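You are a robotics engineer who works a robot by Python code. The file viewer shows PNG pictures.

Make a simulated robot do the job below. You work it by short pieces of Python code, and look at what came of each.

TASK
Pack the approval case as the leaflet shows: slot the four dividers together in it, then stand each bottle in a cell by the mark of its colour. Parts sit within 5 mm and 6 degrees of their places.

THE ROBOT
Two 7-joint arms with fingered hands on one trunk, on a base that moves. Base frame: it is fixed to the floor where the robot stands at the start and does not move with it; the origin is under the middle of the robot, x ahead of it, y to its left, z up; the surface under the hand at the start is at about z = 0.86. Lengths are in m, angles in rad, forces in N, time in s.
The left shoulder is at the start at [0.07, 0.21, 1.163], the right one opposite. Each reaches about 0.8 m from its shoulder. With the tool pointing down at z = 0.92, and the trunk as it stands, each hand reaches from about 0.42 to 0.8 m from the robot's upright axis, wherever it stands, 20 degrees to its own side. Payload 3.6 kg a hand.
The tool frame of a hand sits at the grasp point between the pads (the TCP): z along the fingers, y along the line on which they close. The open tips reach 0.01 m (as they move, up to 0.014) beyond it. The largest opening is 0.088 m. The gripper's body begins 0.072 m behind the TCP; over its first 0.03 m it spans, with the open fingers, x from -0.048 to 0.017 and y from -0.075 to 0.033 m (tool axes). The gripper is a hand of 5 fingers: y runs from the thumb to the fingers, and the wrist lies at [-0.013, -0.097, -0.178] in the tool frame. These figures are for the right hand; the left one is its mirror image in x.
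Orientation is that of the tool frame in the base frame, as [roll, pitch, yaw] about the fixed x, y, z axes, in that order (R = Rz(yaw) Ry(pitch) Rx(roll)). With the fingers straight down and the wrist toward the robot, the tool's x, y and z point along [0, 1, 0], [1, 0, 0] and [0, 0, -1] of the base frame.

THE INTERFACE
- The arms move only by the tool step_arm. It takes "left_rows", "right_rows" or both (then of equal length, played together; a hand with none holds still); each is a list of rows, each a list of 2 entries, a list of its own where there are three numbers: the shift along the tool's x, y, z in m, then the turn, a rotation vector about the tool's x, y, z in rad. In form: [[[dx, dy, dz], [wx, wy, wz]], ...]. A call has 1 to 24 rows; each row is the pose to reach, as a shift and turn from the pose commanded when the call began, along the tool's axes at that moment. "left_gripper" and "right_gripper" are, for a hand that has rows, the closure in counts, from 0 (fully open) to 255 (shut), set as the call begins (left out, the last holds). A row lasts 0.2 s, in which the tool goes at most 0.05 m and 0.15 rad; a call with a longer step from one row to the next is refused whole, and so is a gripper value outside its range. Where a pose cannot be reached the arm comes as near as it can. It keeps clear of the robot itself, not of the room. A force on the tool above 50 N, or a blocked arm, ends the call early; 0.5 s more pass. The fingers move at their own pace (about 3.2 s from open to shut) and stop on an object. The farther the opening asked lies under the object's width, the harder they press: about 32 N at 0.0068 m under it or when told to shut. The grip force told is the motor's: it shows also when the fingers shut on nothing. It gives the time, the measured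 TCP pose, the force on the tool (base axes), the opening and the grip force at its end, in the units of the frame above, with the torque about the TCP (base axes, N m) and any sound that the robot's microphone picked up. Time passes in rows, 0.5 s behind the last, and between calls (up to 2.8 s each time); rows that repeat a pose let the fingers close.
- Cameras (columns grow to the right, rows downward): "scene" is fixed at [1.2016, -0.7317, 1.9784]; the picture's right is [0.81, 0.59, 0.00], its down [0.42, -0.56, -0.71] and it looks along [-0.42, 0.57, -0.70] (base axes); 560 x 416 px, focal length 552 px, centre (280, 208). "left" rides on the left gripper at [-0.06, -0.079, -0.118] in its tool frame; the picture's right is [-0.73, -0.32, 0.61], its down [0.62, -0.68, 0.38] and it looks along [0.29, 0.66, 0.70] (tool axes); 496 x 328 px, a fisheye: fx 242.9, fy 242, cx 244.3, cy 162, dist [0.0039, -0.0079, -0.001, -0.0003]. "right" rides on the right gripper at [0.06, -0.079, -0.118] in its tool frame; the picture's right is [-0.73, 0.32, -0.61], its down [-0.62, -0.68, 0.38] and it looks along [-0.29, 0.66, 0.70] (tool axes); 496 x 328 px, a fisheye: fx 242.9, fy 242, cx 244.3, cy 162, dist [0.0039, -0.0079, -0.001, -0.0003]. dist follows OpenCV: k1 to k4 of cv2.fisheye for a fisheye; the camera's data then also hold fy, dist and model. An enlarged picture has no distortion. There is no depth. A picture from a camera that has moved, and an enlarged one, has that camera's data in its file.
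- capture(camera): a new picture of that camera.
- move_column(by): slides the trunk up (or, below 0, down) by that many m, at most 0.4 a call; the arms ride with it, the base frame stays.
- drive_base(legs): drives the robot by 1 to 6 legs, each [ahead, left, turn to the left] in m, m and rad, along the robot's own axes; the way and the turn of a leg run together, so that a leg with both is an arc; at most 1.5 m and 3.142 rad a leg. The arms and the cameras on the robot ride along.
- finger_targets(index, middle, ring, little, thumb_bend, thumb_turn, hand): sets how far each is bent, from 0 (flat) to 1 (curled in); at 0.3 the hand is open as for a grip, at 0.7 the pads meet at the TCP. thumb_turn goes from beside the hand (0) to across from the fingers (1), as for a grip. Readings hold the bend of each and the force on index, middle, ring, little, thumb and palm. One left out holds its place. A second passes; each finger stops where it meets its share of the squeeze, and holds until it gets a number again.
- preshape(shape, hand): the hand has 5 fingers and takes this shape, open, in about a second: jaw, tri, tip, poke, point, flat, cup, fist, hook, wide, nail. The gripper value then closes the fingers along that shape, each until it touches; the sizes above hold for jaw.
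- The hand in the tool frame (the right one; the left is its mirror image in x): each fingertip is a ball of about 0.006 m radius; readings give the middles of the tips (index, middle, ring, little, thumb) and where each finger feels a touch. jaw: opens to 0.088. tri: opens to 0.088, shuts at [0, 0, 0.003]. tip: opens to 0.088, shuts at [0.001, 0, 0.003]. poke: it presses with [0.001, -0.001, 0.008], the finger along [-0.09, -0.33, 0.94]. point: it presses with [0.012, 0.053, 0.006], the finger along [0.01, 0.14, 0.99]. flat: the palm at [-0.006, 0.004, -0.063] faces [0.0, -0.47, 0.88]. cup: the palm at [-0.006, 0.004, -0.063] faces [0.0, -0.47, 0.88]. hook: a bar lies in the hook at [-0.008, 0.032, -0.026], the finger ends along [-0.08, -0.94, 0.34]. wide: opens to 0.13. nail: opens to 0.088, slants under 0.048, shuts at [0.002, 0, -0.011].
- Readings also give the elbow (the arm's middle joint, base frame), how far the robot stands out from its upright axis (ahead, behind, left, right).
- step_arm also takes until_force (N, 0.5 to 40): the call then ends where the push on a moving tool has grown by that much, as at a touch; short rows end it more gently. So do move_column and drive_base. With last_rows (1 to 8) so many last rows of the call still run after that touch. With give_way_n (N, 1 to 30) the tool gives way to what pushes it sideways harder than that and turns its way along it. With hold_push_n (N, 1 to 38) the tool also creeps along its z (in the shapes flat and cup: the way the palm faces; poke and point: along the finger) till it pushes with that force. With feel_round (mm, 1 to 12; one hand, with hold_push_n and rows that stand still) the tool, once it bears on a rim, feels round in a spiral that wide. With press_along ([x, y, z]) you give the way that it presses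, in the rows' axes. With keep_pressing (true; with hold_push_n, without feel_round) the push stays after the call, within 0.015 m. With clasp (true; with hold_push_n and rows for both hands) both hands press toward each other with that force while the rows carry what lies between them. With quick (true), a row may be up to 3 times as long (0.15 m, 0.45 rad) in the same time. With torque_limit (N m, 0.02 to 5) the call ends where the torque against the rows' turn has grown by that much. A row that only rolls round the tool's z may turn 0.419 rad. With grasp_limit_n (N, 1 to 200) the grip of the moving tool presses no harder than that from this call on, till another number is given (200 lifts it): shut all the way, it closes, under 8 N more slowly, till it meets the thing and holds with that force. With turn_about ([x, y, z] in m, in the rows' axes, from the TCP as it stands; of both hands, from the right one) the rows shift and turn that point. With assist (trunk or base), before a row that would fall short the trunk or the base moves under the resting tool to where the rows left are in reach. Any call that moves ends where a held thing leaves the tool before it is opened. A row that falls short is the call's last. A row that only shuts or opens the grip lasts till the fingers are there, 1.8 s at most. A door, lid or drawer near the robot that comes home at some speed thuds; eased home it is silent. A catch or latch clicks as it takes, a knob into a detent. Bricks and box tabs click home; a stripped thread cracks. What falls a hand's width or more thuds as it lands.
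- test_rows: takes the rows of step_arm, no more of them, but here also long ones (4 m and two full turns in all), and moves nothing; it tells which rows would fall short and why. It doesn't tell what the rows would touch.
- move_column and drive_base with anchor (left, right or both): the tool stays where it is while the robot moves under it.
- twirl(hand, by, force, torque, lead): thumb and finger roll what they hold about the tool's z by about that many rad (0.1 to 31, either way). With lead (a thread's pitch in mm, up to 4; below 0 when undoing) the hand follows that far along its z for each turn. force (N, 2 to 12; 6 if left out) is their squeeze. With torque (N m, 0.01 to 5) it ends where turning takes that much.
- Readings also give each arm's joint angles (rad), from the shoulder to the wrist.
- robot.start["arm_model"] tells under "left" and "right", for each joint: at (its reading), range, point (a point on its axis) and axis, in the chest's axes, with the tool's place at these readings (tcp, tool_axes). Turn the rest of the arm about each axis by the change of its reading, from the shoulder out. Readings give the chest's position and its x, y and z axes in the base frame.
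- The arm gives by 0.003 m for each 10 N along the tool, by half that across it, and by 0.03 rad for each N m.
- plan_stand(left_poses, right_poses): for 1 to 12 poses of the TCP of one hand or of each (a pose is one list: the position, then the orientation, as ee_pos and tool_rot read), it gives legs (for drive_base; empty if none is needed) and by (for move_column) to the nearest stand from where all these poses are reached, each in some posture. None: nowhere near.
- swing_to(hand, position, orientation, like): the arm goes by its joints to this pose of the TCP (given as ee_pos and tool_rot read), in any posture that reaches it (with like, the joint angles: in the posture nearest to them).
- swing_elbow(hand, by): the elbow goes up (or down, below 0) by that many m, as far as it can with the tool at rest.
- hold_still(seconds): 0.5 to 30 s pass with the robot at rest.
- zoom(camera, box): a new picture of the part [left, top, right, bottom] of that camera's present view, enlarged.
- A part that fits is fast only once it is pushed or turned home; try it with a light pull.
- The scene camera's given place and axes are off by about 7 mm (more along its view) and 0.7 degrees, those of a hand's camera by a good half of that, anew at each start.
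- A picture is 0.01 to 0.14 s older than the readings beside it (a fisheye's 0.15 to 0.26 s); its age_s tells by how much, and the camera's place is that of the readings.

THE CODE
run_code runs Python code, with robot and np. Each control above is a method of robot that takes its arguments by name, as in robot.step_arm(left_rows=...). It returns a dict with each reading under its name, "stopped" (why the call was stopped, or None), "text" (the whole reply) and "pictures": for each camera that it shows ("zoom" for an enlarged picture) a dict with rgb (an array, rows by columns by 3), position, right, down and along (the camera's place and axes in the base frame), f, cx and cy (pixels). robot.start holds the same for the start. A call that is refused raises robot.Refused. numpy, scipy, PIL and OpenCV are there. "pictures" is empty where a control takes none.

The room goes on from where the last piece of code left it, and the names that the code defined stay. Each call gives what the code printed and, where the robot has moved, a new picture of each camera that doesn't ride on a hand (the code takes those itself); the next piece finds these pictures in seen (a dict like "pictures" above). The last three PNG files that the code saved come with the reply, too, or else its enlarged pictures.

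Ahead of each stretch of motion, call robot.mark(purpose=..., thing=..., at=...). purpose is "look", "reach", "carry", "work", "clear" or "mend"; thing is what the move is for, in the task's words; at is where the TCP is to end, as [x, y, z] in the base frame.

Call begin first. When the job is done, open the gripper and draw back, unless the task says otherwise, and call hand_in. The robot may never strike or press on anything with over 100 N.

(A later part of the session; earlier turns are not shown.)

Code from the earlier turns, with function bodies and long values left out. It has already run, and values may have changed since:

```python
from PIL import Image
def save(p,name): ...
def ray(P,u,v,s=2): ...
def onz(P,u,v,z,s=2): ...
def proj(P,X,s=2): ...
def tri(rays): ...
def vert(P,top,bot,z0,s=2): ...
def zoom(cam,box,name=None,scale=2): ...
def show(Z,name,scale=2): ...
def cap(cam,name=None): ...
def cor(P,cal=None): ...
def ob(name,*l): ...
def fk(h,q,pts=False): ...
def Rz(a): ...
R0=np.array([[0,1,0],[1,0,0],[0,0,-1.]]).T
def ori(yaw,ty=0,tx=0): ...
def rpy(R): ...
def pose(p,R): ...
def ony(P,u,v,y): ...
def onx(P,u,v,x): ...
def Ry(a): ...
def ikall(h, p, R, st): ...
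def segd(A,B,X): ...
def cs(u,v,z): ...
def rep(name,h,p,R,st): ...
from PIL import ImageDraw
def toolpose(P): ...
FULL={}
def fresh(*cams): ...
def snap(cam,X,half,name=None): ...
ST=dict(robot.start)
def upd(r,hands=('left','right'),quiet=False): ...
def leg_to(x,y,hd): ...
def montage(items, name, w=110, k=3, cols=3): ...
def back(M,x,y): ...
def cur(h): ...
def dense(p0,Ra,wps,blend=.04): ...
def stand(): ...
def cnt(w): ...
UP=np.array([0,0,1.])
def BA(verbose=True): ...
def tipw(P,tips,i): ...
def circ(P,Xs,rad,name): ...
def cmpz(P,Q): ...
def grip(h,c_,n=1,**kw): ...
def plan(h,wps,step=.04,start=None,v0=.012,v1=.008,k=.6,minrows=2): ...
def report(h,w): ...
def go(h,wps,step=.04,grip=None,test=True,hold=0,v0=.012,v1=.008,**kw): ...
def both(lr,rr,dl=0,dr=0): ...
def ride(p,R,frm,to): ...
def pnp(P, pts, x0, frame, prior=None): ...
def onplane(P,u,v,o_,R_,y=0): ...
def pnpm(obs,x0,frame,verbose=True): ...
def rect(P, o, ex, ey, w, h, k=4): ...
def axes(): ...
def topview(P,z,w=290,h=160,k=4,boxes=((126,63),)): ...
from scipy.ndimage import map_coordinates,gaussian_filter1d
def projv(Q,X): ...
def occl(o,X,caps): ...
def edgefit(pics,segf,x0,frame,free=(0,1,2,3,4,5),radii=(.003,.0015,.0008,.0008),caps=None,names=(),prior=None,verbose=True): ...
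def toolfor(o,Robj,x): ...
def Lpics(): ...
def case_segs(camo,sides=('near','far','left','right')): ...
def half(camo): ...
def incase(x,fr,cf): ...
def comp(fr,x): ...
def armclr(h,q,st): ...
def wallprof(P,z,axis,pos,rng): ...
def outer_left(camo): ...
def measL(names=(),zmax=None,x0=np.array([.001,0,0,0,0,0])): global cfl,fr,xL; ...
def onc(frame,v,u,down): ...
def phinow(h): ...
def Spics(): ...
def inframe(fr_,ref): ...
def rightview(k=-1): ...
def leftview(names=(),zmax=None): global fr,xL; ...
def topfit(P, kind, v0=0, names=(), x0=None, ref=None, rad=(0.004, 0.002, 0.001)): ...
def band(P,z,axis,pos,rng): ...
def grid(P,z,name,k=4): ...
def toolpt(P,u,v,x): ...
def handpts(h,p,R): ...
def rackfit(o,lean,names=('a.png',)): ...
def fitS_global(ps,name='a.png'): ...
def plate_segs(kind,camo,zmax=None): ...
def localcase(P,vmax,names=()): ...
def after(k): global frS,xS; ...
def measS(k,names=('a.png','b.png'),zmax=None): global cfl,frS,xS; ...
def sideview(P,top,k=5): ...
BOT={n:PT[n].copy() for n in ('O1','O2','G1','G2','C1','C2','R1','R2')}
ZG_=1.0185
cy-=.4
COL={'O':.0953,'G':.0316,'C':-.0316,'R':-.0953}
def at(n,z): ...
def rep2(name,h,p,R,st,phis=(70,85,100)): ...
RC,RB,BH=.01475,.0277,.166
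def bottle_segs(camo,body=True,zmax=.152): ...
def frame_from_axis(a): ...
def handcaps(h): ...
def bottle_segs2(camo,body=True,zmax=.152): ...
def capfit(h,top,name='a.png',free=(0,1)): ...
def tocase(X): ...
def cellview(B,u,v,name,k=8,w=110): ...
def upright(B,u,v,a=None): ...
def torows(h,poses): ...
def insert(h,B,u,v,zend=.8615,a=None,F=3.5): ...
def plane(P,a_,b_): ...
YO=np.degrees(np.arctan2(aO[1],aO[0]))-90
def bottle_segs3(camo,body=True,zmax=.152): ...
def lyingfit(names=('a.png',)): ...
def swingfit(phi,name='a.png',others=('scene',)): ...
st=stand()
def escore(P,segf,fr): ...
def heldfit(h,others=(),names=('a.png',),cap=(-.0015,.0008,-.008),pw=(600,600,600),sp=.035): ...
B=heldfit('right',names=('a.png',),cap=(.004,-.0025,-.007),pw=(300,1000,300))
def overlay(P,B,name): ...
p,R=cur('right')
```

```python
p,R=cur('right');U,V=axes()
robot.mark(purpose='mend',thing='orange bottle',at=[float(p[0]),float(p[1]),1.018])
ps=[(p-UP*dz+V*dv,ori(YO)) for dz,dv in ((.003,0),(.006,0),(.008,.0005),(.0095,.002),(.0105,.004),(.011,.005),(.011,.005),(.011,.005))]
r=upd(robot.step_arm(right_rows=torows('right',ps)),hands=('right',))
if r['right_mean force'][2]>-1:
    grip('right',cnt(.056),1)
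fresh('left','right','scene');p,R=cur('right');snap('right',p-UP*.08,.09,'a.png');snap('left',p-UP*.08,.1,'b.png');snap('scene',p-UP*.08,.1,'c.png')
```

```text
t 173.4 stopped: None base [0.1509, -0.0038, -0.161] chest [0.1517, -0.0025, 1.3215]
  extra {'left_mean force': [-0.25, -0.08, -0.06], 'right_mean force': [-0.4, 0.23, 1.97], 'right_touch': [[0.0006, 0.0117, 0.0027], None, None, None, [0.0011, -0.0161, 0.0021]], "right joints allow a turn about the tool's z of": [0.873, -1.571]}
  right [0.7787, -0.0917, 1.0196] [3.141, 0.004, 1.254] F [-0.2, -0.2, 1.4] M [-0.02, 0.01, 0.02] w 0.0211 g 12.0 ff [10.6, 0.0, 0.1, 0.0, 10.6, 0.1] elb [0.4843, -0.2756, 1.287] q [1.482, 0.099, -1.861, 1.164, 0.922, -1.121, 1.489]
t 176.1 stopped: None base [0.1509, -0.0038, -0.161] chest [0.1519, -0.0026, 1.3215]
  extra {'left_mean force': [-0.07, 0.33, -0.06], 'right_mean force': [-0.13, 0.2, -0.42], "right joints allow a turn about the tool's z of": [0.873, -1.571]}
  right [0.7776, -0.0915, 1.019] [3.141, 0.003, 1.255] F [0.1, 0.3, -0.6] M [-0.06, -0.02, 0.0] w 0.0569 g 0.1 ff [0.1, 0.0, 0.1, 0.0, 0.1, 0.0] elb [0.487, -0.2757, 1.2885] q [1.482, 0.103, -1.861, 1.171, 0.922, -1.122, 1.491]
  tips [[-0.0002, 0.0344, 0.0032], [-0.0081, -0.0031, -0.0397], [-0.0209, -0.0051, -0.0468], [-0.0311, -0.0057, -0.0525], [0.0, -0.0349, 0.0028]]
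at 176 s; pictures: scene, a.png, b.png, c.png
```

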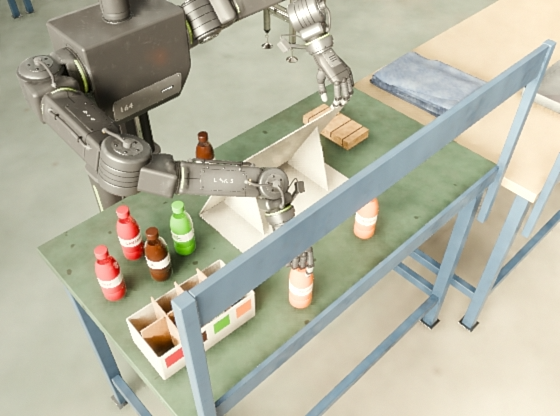

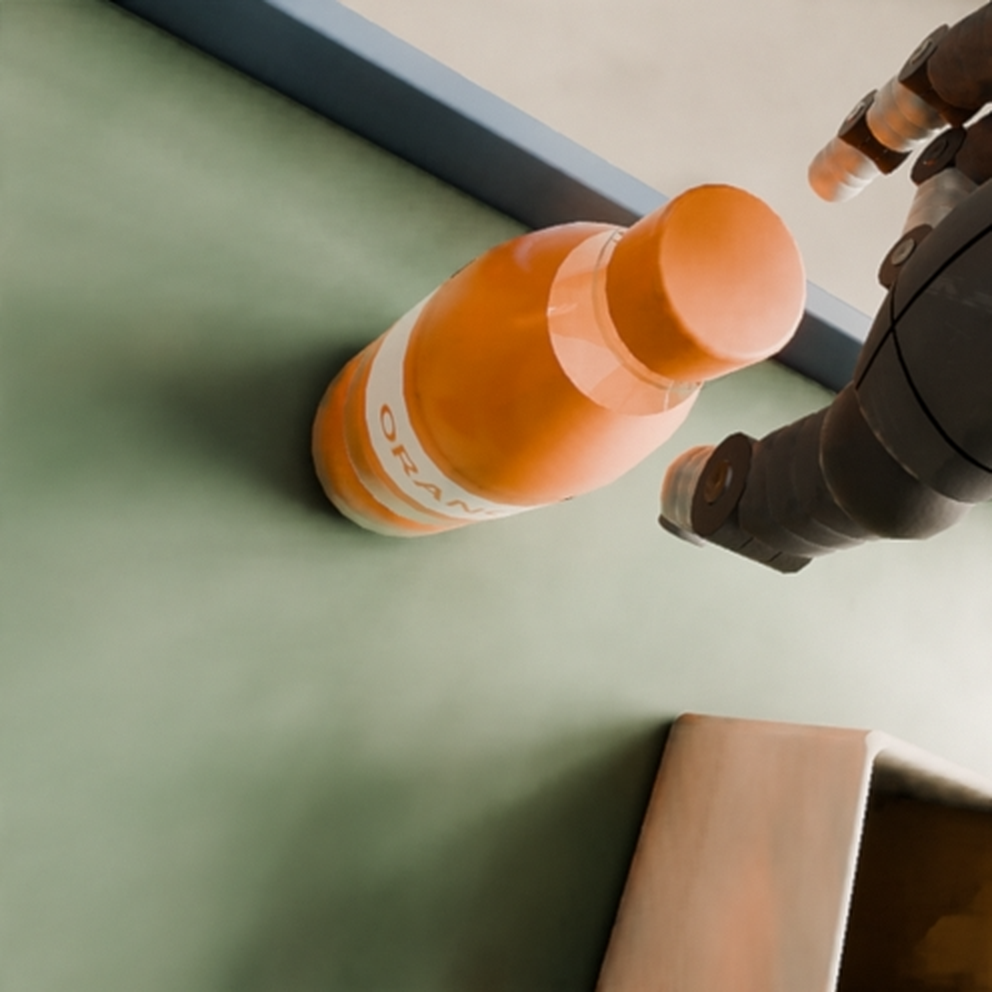

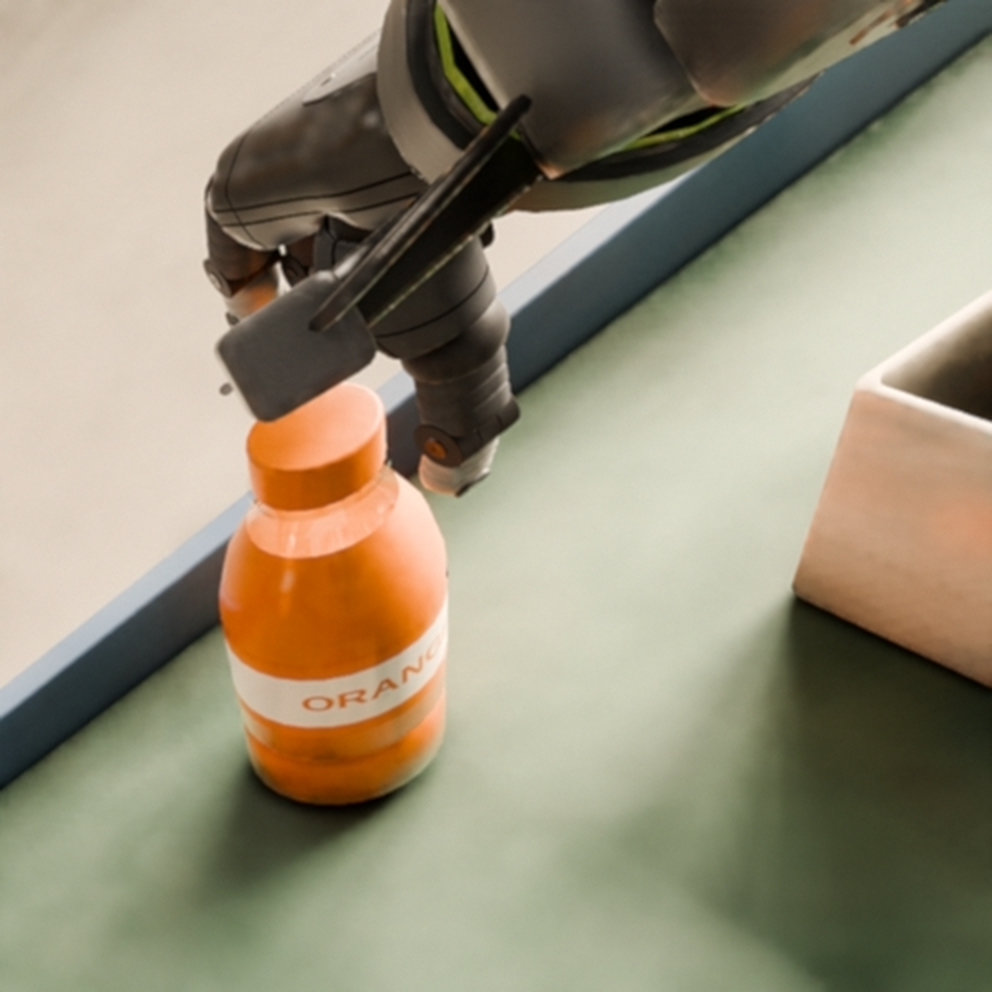

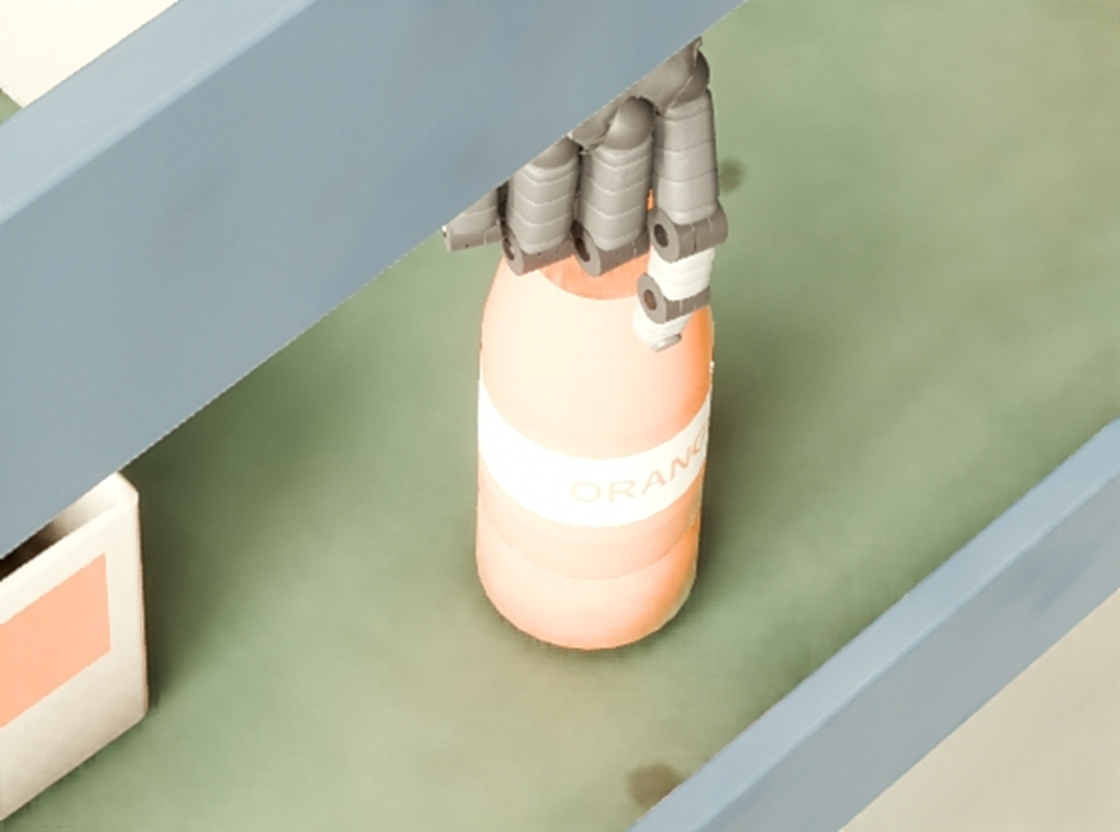

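```python
p,R=cur('right');top=p+R@[.014,0,0];top[2]=1.026
o=capfit('right',top,name='b.png');o=capfit('right',o,name='b.png',free=(0,1,2))
PP=[snap('right',o-UP*.08,.075),snap('left',o-UP*.08,.09),snap('scene',o-UP*.08,.09)]
def arcscan(P,o,r,zs):
    Q=cor(P);d=Q['position']-o;a0=np.arctan2(d[1],d[0]);an=a0+np.linspace(-.9,.9,40)
    X=o+np.stack([r*np.cos(an)[None]+0*zs[:,None],r*np.sin(an)[None]+0*zs[:,None],-zs[:,None]+0*an[None]],-1);uv,_=projv(Q,X);im=P['rgb'].astype(np.float32)
    c_=np.stack([map_coordinates(im[...,k],[uv[...,1]-.5,uv[...,0]-.5],order=1) for k in range(3)],-1)
    g=np.median(np.linalg.norm(gaussian_filter1d(c_,2,axis=0,order=1),axis=-1),axis=1)
    from scipy.signal import find_peaks
    i,_=find_peaks(g,height=1.2,prominence=.8);return [(round(zs[j]*1000,1),round(float(g[j]),1)) for j in i]
for P in PP:
    x=edgefit([P],lambda c_:bottle_segs2(c_,True),np.zeros(6),(o,R0),free=(0,1),radii=(.0015,.001),names=('a.png' if P is PP[0] else None,),prior=lambda x:x[:3]*300)
    print(P['cam'],arcscan(P,comp((o,R0),x)[0],RB,np.arange(.06,.185,.0002)))
BOT['O1']=np.array([*o[:2],1.026])
```

```text
cap [ 0.7781 -0.0756  1.026 ] in tool mm [15.1 -5.  -5.5]
  cap [ 0.7776 -0.0751  1.027 ] in tool mm [15.4 -5.7 -6.5]
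fit mm [-0.3 -0.2  0. ] deg [0. 0. 0.] n [140] med res 0.22
right [(np.float64(80.4), 11.2), (np.float64(91.0), 1.7), (np.float64(95.4), 1.8), (np.float64(107.4), 9.4), (np.float64(114.6), 1.6), (np.float64(127.0), 3.2), (np.float64(157.6), 5.2)]
fit mm [-1.5  0.2  0. ] deg [0. 0. 0.] n [120] med res 0.16
left [(np.float64(80.8), 13.0), (np.float64(91.4), 2.2), (np.float64(96.6), 2.9), (np.float64(108.4), 12.0), (np.float64(127.0), 1.8), (np.float64(159.2), 5.9), (np.float64(167.2), 1.5)]
fit mm [-2.2  0.3  0. ] deg [0. 0. 0.] n [76] med res 0.16
scene [(np.float64(81.4), 3.9), (np.float64(108.6), 3.7), (np.float64(130.4), 1.5), (np.float64(159.8), 17.1), (np.float64(164.6), 2.6)]
at 176 s; pictures: b.png, a.png
```

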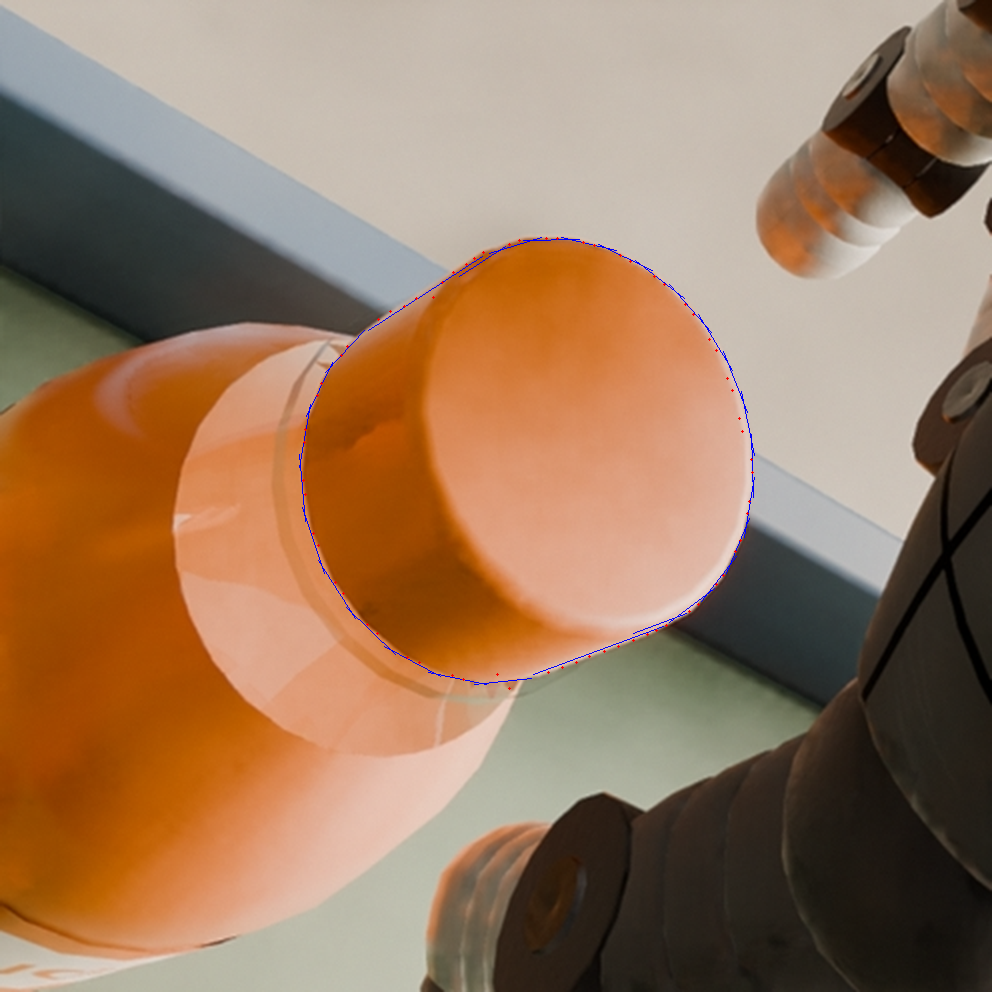

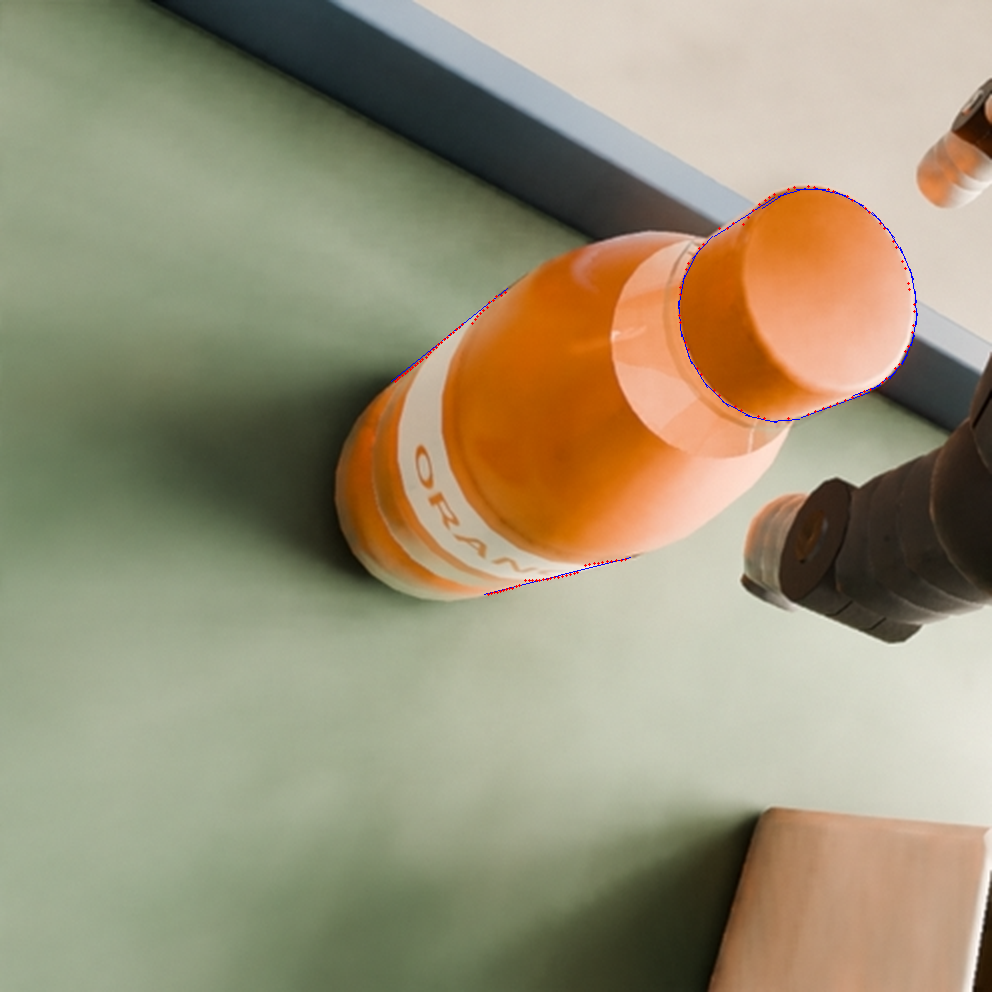

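```python
def bottle_segs2(camo,body=True,zmax=.152):
    S=bottle_segs(camo,body,zmax);a0=np.arctan2(camo[1],camo[0])
    for r_,z_,n_ in ((RC,.0165,10),)+(((RB,.0806,12),(RB,.1077,12),(RB,.158,12)) if body else ()):
        for a_ in np.linspace(a0-1.15,a0+1.15,n_):
            c_=np.array([r_*np.cos(a_),r_*np.sin(a_),z_]);t=np.array([-np.sin(a_),np.cos(a_),0])*.0025;S.append((c_-t,c_+t))
    return S
BOT['O1']=np.array([.7779,-.0757,1.026]);Rg=ori(12);p,R=cur('right')
robot.mark(purpose='mend',thing='orange bottle',at=list(map(float,at('O1',ZG_))))
go('right',[(p+UP*.03+R[:,0]*.004-R[:,1]*.002,ori(YO+6),.015),(at('O1',1.06)+Rg[:,0]*.0015,Rg)],step=.03,v0=.008)
upd(robot.preshape(shape='jaw',hand='right'),hands=('right',));print(ST['right_fingertips'])
o=capfit('right',BOT['O1']);show(FULL['right'],'b.png')
```

```text
t 178.2 stopped: None base [0.1509, -0.0038, -0.161] chest [0.1519, -0.0028, 1.321]
  extra {"right joints allow a turn about the tool's z of": [1.222, -1.222]}
  right [0.7779, -0.0728, 1.0567] [-3.141, -0.007, 1.78] F [0.0, -0.2, -0.6] M [-0.04, 0.04, 0.03] w 0.0569 g 0.0 ff [0.0, 0.1, 0.0, 0.1, 0.1, 0.0] elb [0.4786, -0.3075, 1.3006] q [1.534, 0.209, -1.803, 1.253, 1.101, -0.86, 0.916]
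   right at [ 0.7786 -0.0739  1.0554] err mm [ 1.   0.3 -4.6] deg [ 0.41 -0.04  0.07]
t 179.1 stopped: None base [0.1509, -0.0038, -0.161] chest [0.1519, -0.0028, 1.321]
  right [0.7779, -0.0728, 1.0566] [-3.141, -0.007, 1.78] F [-1.0, 0.7, 1.4] M [0.0, -0.01, 0.03] w 0.0804 g 0.1 ff [0.1, 0.0, 0.0, 0.0, 0.0, 0.0] elb [0.4786, -0.3075, 1.3006] q [1.534, 0.209, -1.803, 1.253, 1.101, -0.86, 0.916]
[[0.0055, 0.049, 0.0016], [-0.0087, 0.0432, 0.0036], [-0.0235, 0.0447, 0.0025], [-0.0364, 0.0382, -0.0104], [0.0005, -0.0502, 0.0008]]
  cap [ 0.7771 -0.0755  1.026 ] in tool mm [-1.5 -1.9 29.3]
at 179 s; pictures: scene, a.png, b.png
```

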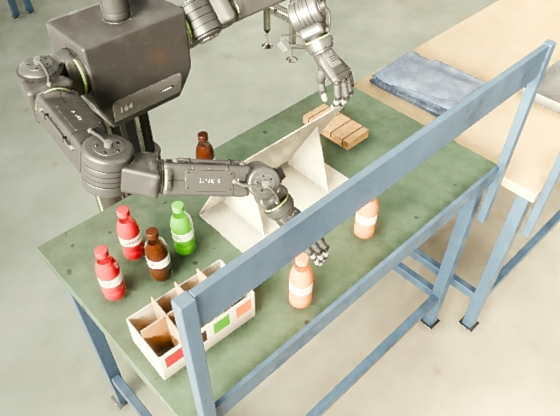

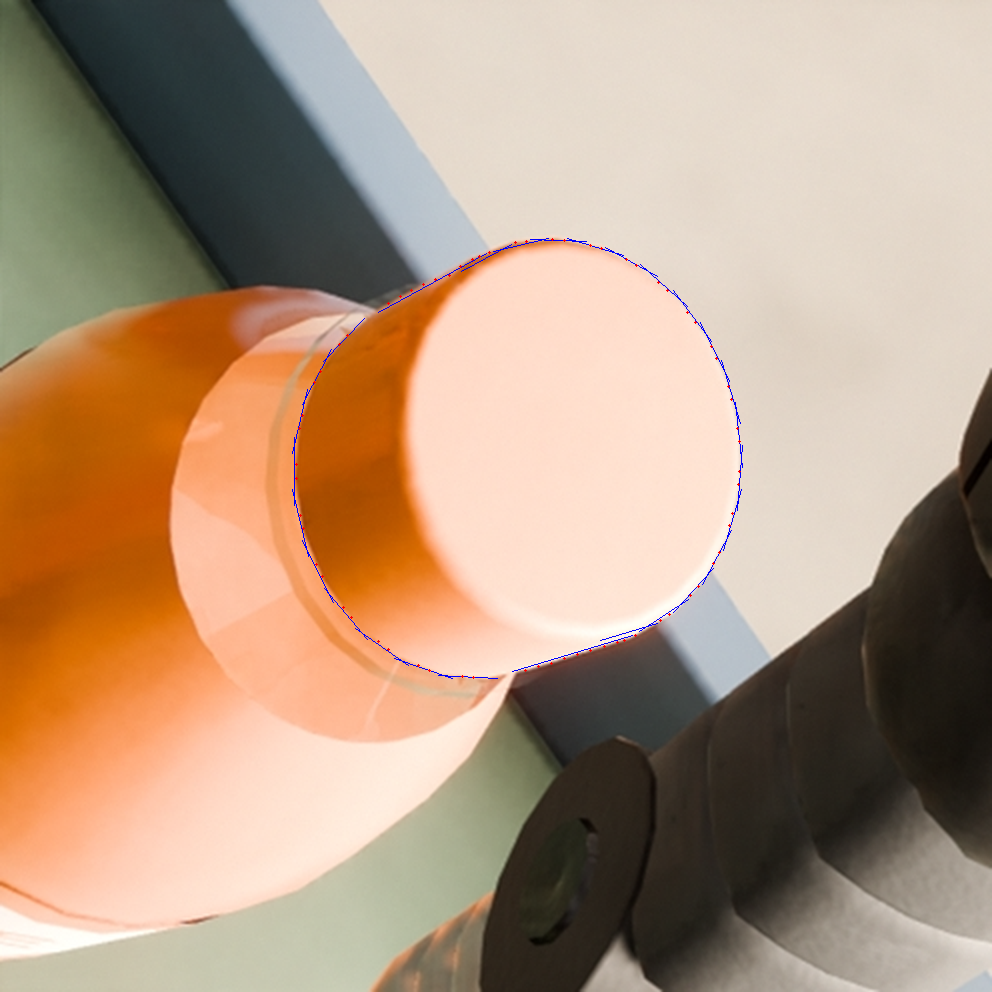

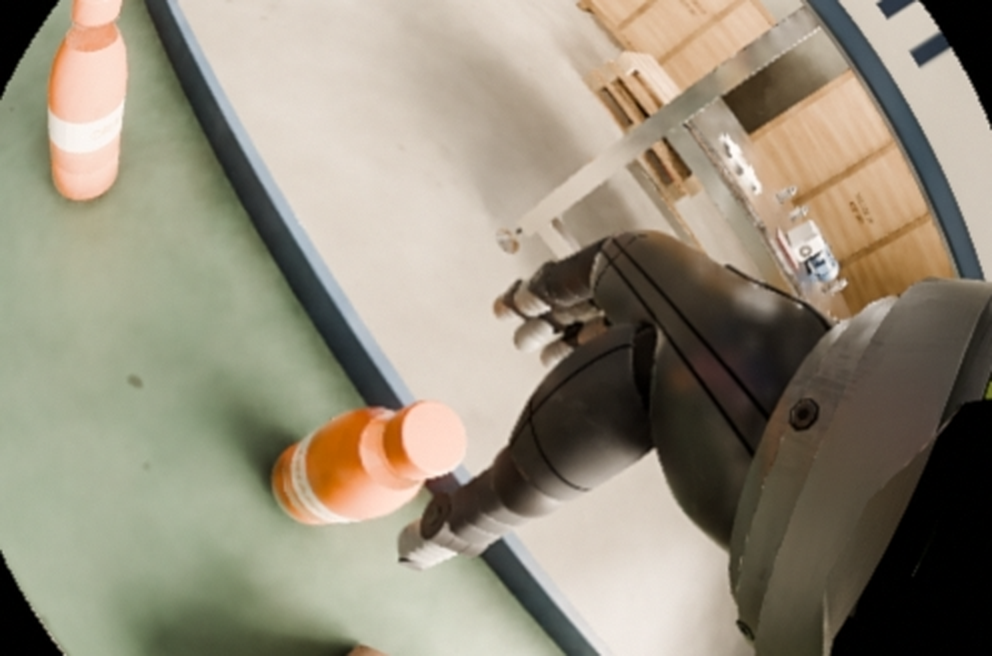

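```python
def take(h,o,Rg,w=.054):
    m=1 if h=='right' else -1
    tg=np.array([*o[:2],ZG_])+Rg[:,0]*.0015*m
    go(h,[(tg,Rg)],step=.015,v0=.008,v1=.005,grip=cnt(w),grasp_limit_n=200)
    o=capfit(h,np.array([*o[:2],1.026]));p,R=cur(h);e=R.T@(o-p)-[-.0015*m,0,0]
    assert np.hypot(e[0],e[1])<.006,e
    sh=[float(e[0]*.8),float(e[1]*.8),float(np.clip(p[2]-ZG_,-.003,.003)*.8)]
    r=upd(robot.step_arm(**{h+'_rows':[[sh,[0,0,0]]]*7,h+'_gripper':255}),hands=(h,));print(r[h+'_fingertips'])
    return r
take('right',(o+BOT['O1'])/2,Rg)
B=heldfit('right',names=('b.png',))
```

```text
t 180.8 stopped: None base [0.1509, -0.0038, -0.161] chest [0.1519, -0.0028, 1.321]
  extra {"right joints allow a turn about the tool's z of": [1.222, -1.047]}
  right [0.7754, -0.0749, 1.0209] [3.139, 0.003, 1.779] F [0.0, -0.8, 0.7] M [0.02, 0.01, 0.03] w 0.0551 g 0.2 ff [0.1, 0.1, 0.0, 0.0, 0.1, 0.1] elb [0.4799, -0.3031, 1.2822] q [1.47, 0.197, -1.822, 1.227, 1.028, -0.822, 0.949]
   right at [ 0.7756 -0.0743  1.023 ] err mm [-1.6 -0.2  4.5] deg [-0.04 -0.25  0.02]
  cap [ 0.7781 -0.0757  1.026 ] in tool mm [-1.9  2.2 -3. ]
t 182.8 stopped: None base [0.1509, -0.0038, -0.161] chest [0.1521, -0.0027, 1.321]
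  extra {'left_mean force': [-0.18, -0.13, 0.15], 'right_mean force': [0.17, -0.02, 0.08], 'right_touch': [[0.0045, 0.0136, 0.0046], [-0.0083, 0.0144, 0.0029], None, None, [-0.0005, -0.014, 0.0019]], "right joints allow a turn about the tool's z of": [1.222, -1.047]}
  right [0.7776, -0.0752, 1.0168] [3.137, 0.003, 1.781] F [0.0, 0.4, -0.1] M [0.01, -0.03, 0.02] w 0.0198 g 22.6 ff [13.1, 7.6, 0.0, 0.0, 20.0, 0.0] elb [0.4767, -0.2994, 1.2813] q [1.463, 0.19, -1.822, 1.21, 1.026, -0.813, 0.942]
[[0.0048, 0.0158, 0.0038], [-0.0104, 0.0172, 0.0039], [-0.0233, 0.0107, 0.0007], [-0.0359, 0.0331, -0.0102], [0.0002, -0.0169, 0.0016]]
  scores [0.91, 0.91, 0.91, 0.91, 0.91, 0.91, 0.7, 0.68, 0.48]
fit mm [-0.5 -1.1 -0. ] deg [0.31 0.24 0.  ] n [184] med res 0.13
  top [ 106.8  237.3 1025.1] foot [106.4 237.6 859.1] tilt u,v deg [-0.14  0.13] cap in tool [-2.  -0.3 -8. ]
at 183 s; pictures: scene, a.png, b.png
```

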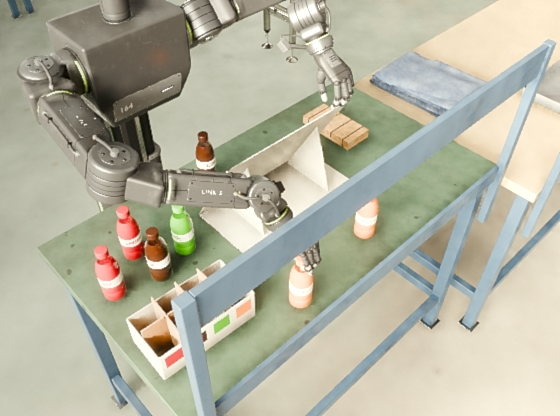

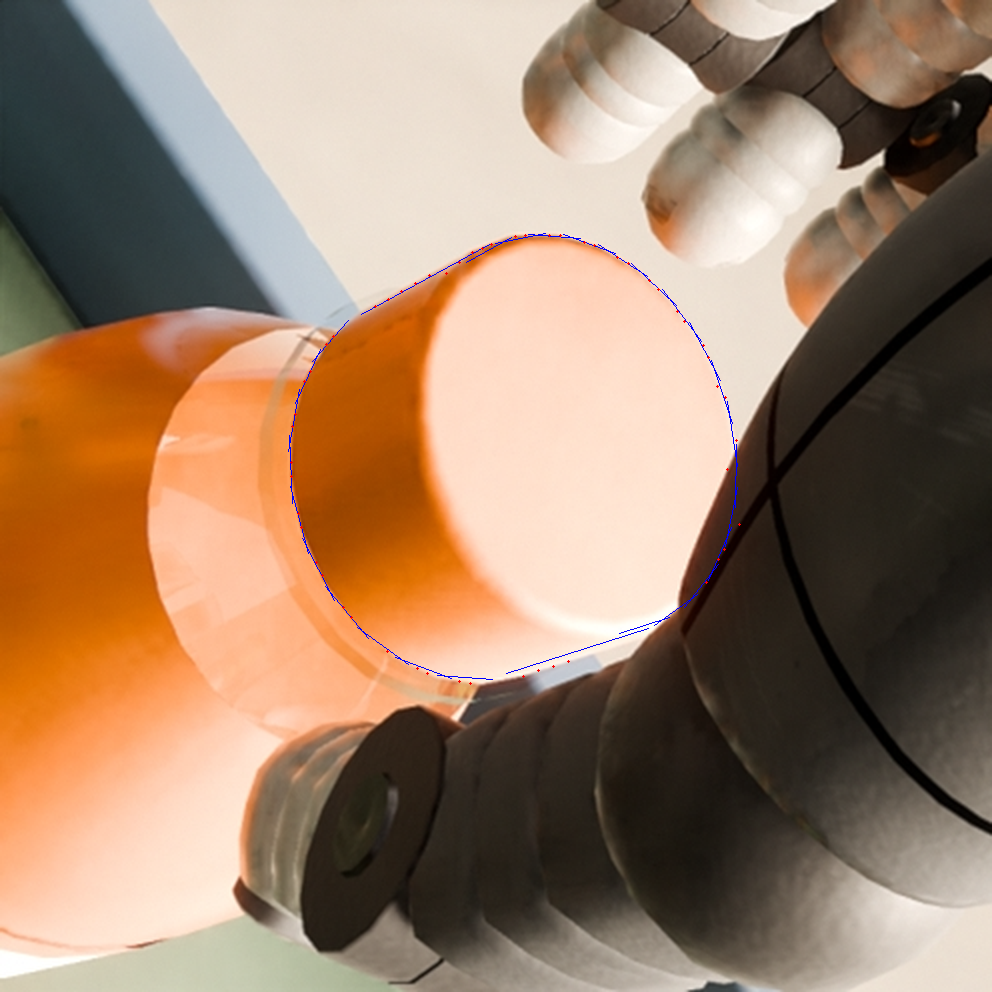

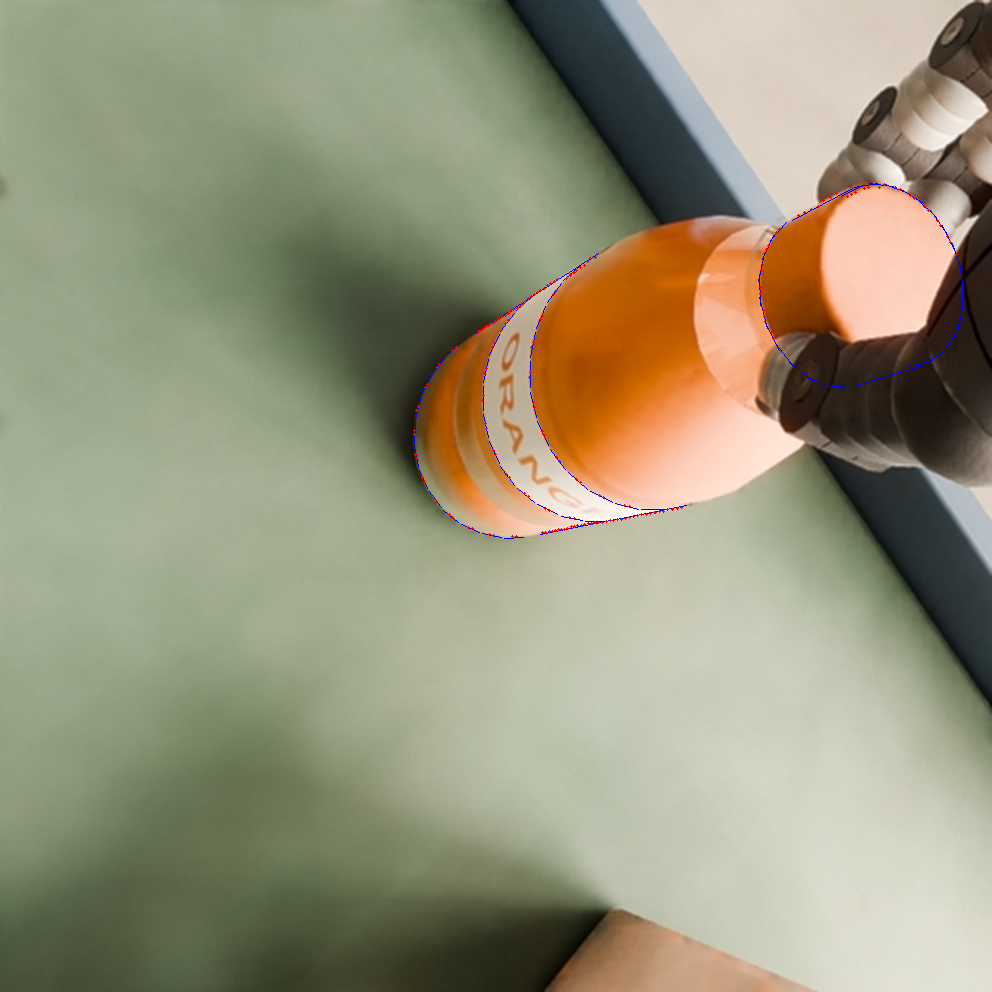

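```python
uN,uF=-.030,.033;vO=COL['O']-.0005
cell=cs(uN,vO,0);p,R=cur('right')
robot.mark(purpose='carry',thing='orange bottle',at=[float(cell[0]),float(cell[1]),1.021])
off=Rg@np.array([-.002,0,0])
go('right',[(p+[-.006,-.002,.055],Rg,.04),(cs(.045,.19,1.16),Rg,.05),(cell-off+UP*1.148,Rg)],step=.03,v0=.008,v1=.005,hold=1)
B=heldfit('right');cellview(B,uN,vO,'b.png')
```

```text
t 186.2 stopped: None base [0.1509, -0.0038, -0.161] chest [0.1537, -0.0029, 1.3209]
  extra {'right_touch': [[0.0037, 0.0142, 0.0036], [-0.0079, 0.0139, 0.004], None, None, [-0.0002, -0.0135, 0.0022]], "right joints allow a turn about the tool's z of": [2.094, -2.094]}
  right [0.615, -0.1871, 1.1488] [-3.137, 0.006, 1.78] F [0.1, 0.5, -2.5] M [-0.02, -0.02, -0.01] w 0.017 g 31.8 ff [19.9, 11.8, 0.0, 0.1, 27.9, 0.0] elb [0.3667, -0.4659, 1.3628] q [1.794, 0.84, -1.801, 2.147, 1.093, -1.086, 1.089]
   right at [ 0.6159 -0.186   1.1489] err mm [1.8 0.1 0.9] deg [-0.38  0.11 -0.02]
  scores [0.89, 0.87, 0.86, 0.83, 0.8, 0.79, 0.79, 0.72, 0.68]
fit mm [ 0.1  0.4 -0.5] deg [1.76 0.42 0.  ] n [174] med res 0.11
  top [ -27.5   96.4 1157.4] foot [-32.7  94.2 991.5] tilt u,v deg [-1.81 -0.73] cap in tool [-1.4  1.2 -8.5]
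at 186 s; pictures: scene, a.png, b.png
```

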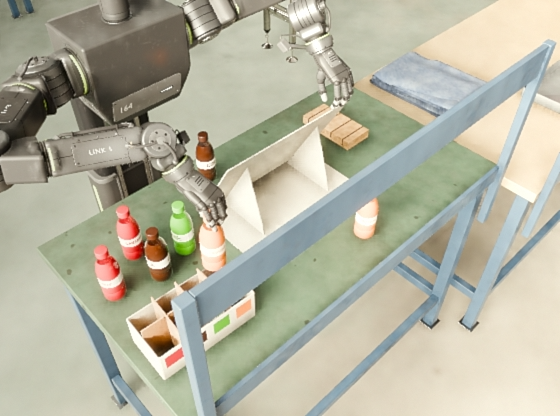

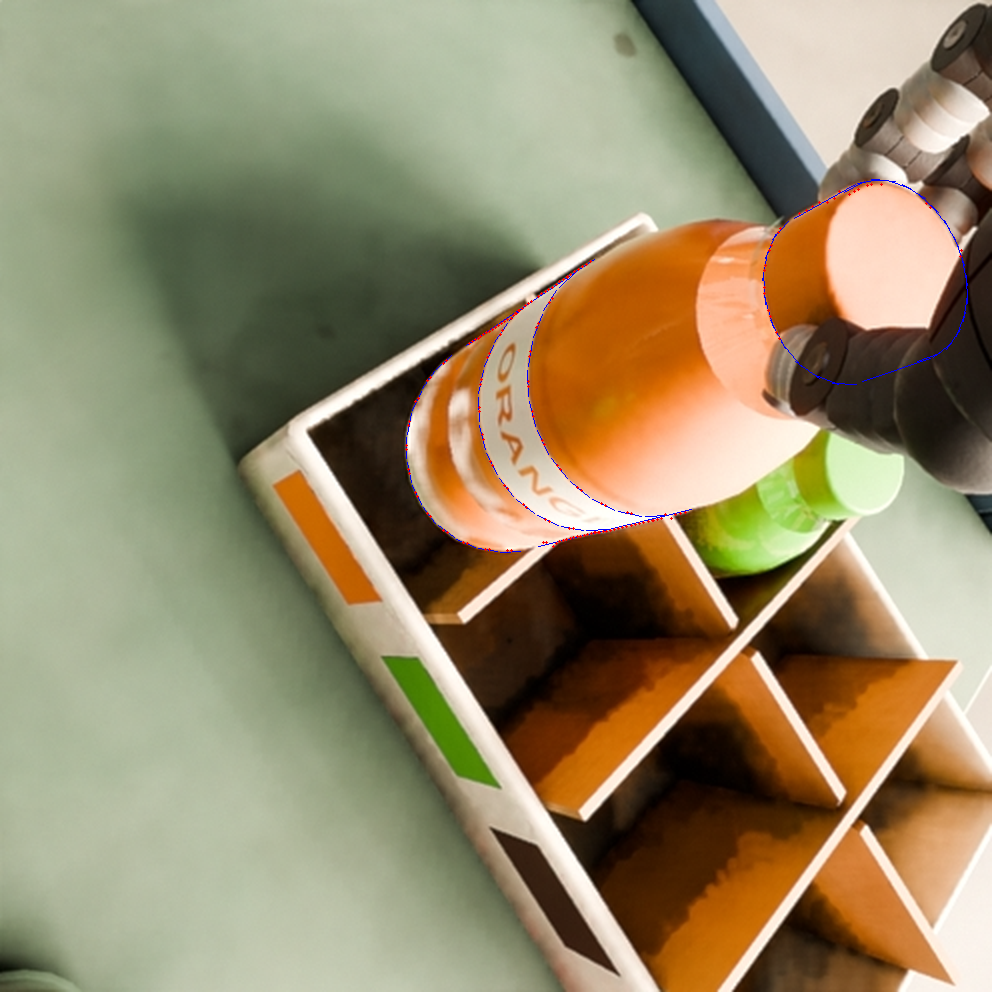

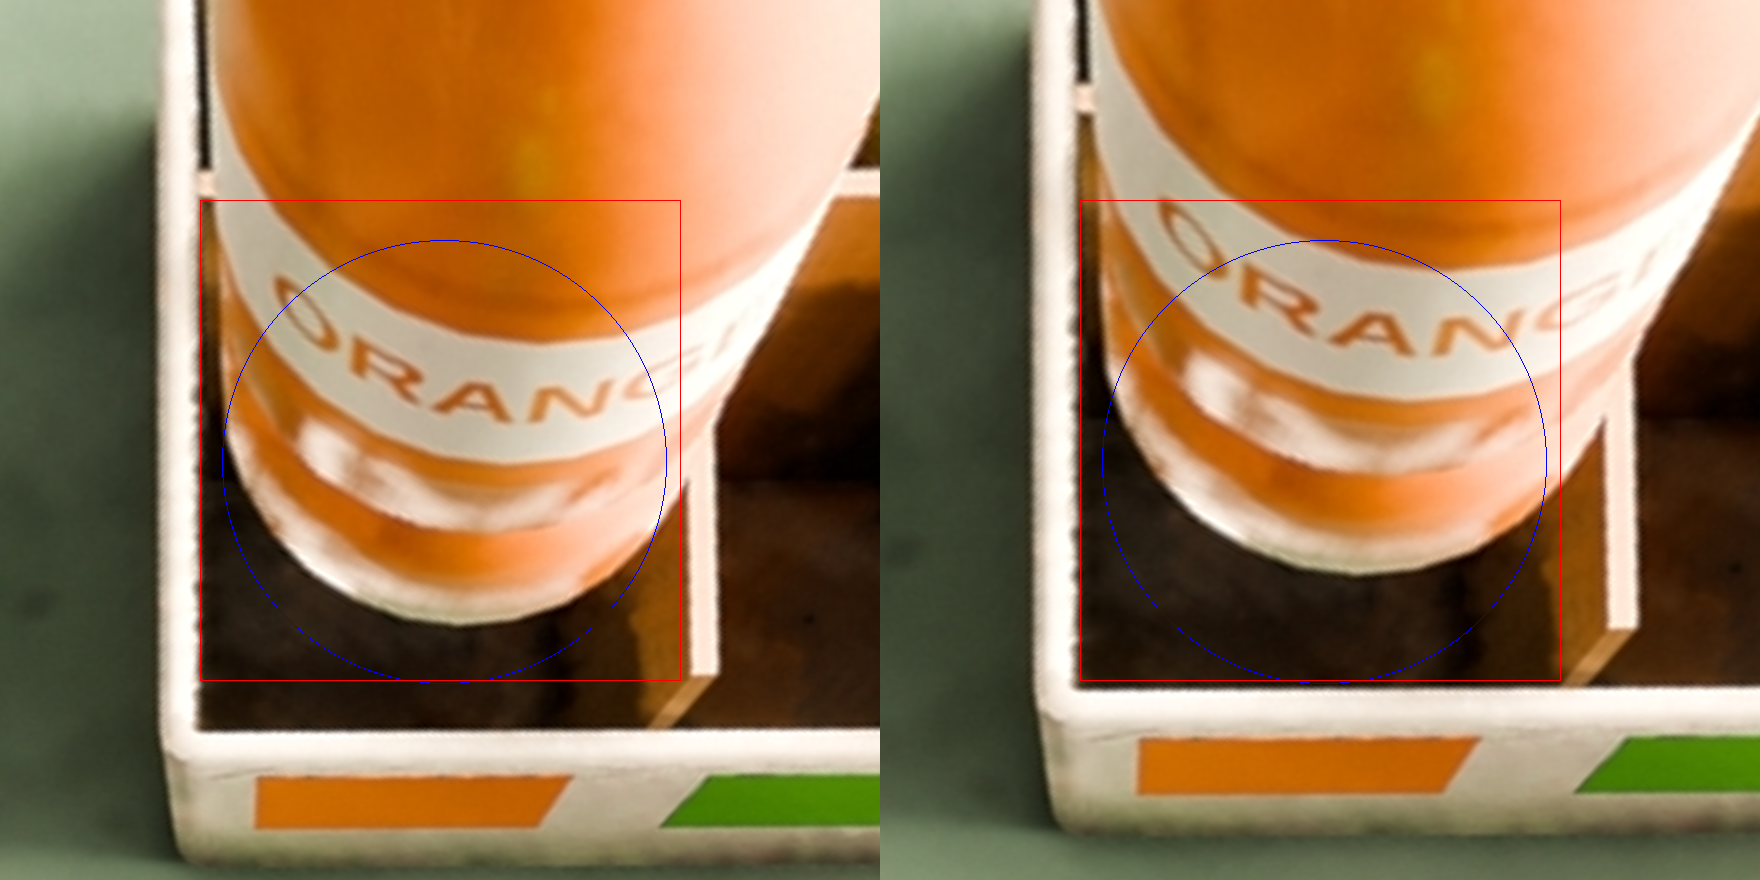

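```python
r=insert('right',B,-.0303,.0944,zend=.8625)
fresh('scene','left','right');p,R=cur('right');snap('right',p-UP*.06,.1,'a.png');snap('scene',cs(0,0,.95),.18,'c.png')
st=stand()
for dz in (0,.04):
    s2=(*st[:3],st[3]+dz);print(dz)
    for yw in (-10,-22,-40):
        rep2('O2 %d'%yw,'left',at('O2',ZG_),ori(yw),s2)
        rep2(' mid','left',np.array([.75,0,1.15]),ori(yw),s2)
        rep2(' hi','left',cs(uF,vO,1.148),ori(yw),s2)
        rep2(' lo','left',cs(uF,vO,1.02),ori(yw),s2)
print(cur('left'),ST['left_elbow'],ST['left_joint angles'],ST['left_shape'],ST['left_fingertips'])
```

```text
t 193.1 stopped: stopped in row 18 (right hand): the force on the tool changed by as much as was asked; the commanded pose now lies on the row's line, as far along as the tool got base [0.1509, -0.0038, -0.161] chest [0.1535, -0.0028, 1.3227]
  extra {'right_touch': [[0.0035, 0.0143, 0.0041], [-0.0091, 0.0137, 0.0031], None, None, [-0.0006, -0.0139, 0.0015]], "right joints allow a turn about the tool's z of": [2.269, -0.524], 'stopped in row 18 (right hand)': "the force on the tool changed by as much as was asked; the commanded pose now lies on the row's line, as far along as the tool got"}
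  right [0.6126, -0.1859, 1.021] [3.116, 0.002, 1.778] F [0.5, 0.8, -1.0] M [-0.01, 0.0, 0.0] w 0.0173 g 32.2 ff [19.9, 13.7, 0.0, 0.0, 29.9, 0.1] elb [0.3771, -0.4601, 1.2932] q [1.48, 0.812, -1.895, 2.086, 0.641, -0.955, 1.264]
   right at [ 0.6126 -0.1861  1.0215] err mm [-0.4  1.1  1.6] deg [ 0.22  0.32 -0.11]
0
O2 -10     d=0.46 mg 0.68 | phi 28..128 Ez 1.09..1.37 clr 0.028
      clr [0.064, 0.088, 0.109] hand [0.232 0.252 0.21  0.153 0.132 0.129]
 mid       d=0.43 mg 0.43 | phi 84..144 Ez 1.30..1.49 clr 0.185
      clr [0.134, 0.185, 0.217] hand [0.211 0.243 0.23  0.216 0.233 0.194]
 hi        d=0.49 mg 0.31 | phi 100..164 Ez 1.35..1.49 clr 0.217
      clr [0.138, 0.184, 0.222] hand [0.218 0.237 0.228 0.224 0.247 0.257]
 lo        d=0.51 mg 0.31 | phi 76..152 Ez 1.22..1.40 clr 0.089
      clr [0.07, 0.102, 0.121] hand [0.241 0.248 0.211 0.168 0.16  0.215]
O2 -22     d=0.47 mg 0.76 | phi 28..128 Ez 1.10..1.37 clr 0.030
      clr [0.065, 0.088, 0.109] hand [0.232 0.254 0.213 0.157 0.136 0.118]
 mid       d=0.44 mg 0.52 | phi 72..140 Ez 1.26..1.48 clr 0.148
      clr [0.135, 0.185, 0.22] hand [0.211 0.246 0.233 0.218 0.235 0.187]
 hi        d=0.48 mg 0.40 | phi 88..164 Ez 1.32..1.50 clr 0.194
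      clr [0.136, 0.183, 0.222] hand [0.218 0.243 0.231 0.22  0.239 0.24 ]
 lo        d=0.50 mg 0.40 | phi 52..152 Ez 1.16..1.40 clr 0.048
      clr [0.069, 0.103, 0.12] hand [0.241 0.253 0.213 0.164 0.148 0.194]
O2 -40     d=0.49 mg 0.79 | phi 32..128 Ez 1.11..1.36 clr 0.034
      clr [0.066, 0.09, 0.112] hand [0.232 0.255 0.218 0.167 0.149 0.109]
 mid       d=0.45 mg 0.60 | phi 60..140 Ez 1.23..1.48 clr 0.118
      clr [0.139, 0.186, 0.227] hand [0.211 0.247 0.237 0.226 0.243 0.182]
 hi        d=0.48 mg 0.51 | phi 68..160 Ez 1.26..1.49 clr 0.134
      clr [0.135, 0.183, 0.22] hand [0.218 0.249 0.235 0.219 0.234 0.216]
 lo        d=0.50 mg 0.51 | phi -4..148 Ez 1.09..1.40 clr 0.027
      clr [0.069, 0.106, 0.123] hand [0.241 0.259 0.218 0.162 0.14  0.164]
0.04
O2 -10     d=0.47 mg 0.74 | phi -40..-24 Ez 1.12..1.12 clr 0.034 | phi -8..132 Ez 1.10..1.39 clr 0.031
      clr [0.073, 0.095, 0.114] hand [0.232 0.252 0.21  0.153 0.132 0.129]
 mid       d=0.44 mg 0.46 | phi 76..140 Ez 1.29..1.50 clr 0.178
      clr [0.152, 0.199, 0.217] hand [0.211 0.243 0.23  0.216 0.233 0.194]
 hi        d=0.49 mg 0.31 | phi 96..160 Ez 1.36..1.50 clr 0.220
      clr [0.158, 0.202, 0.227] hand [0.218 0.237 0.228 0.224 0.247 0.257]
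 lo        d=0.52 mg 0.31 | phi 0..4 Ez 1.13..1.13 clr 0.062 | phi 60..148 Ez 1.21..1.40 clr 0.078
      clr [0.084, 0.108, 0.126] hand [0.241 0.248 0.211 0.168 0.16  0.215]
O2 -22     d=0.48 mg 0.82 | phi 8..132 Ez 1.11..1.39 clr 0.034
      clr [0.075, 0.095, 0.114] hand [0.232 0.254 0.213 0.157 0.136 0.118]
 mid       d=0.44 mg 0.52 | phi 64..140 Ez 1.25..1.50 clr 0.145
      clr [0.153, 0.199, 0.22] hand [0.211 0.246 0.233 0.218 0.235 0.187]
 hi        d=0.48 mg 0.39 | phi 80..160 Ez 1.31..1.51 clr 0.189
      clr [0.156, 0.202, 0.222] hand [0.218 0.243 0.231 0.22  0.239 0.24 ]
 lo        d=0.51 mg 0.39 | phi 0..148 Ez 1.13..1.40 clr 0.047
      clr [0.083, 0.108, 0.124] hand [0.241 0.253 0.213 0.164 0.148 0.194]
O2 -40     d=0.50 mg 0.84 | phi 20..132 Ez 1.13..1.38 clr 0.041
      clr [0.077, 0.098, 0.118] hand [0.232 0.255 0.218 0.167 0.149 0.109]
 mid       d=0.45 mg 0.64 | phi 52..136 Ez 1.22..1.49 clr 0.121
      clr [0.156, 0.2, 0.227] hand [0.211 0.247 0.237 0.226 0.243 0.182]
 hi        d=0.48 mg 0.51 | phi 60..156 Ez 1.25..1.51 clr 0.133
      clr [0.155, 0.201, 0.22] hand [0.218 0.249 0.235 0.219 0.234 0.216]
 lo        d=0.51 mg 0.50 | phi -4..144 Ez 1.13..1.40 clr 0.043
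      clr [0.084, 0.113, 0.126] hand [0.241 0.259 0.218 0.162 0.14  0.164]
(array([0.6534, 0.1957, 1.2411]), array([[ 0.1612,  0.9869,  0.001 ],
       [ 0.9869, -0.1612, -0.0019],
       [-0.0017,  0.0013, -1.    ]])) [0.388, 0.4601, 1.3853] [2.306, 1.29, -2.037, 2.211, 1.356, -1.253, 0.951] fingers [[-0.0058, 0.0175, 0.003], [0.0101, 0.0169, 0.0027], [0.0232, 0.02, -0.0001], [0.0351, 0.0209, -0.0093], [0.0028, -0.0173, 0.002]]
at 193 s; pictures: scene, a.png, c.png
```

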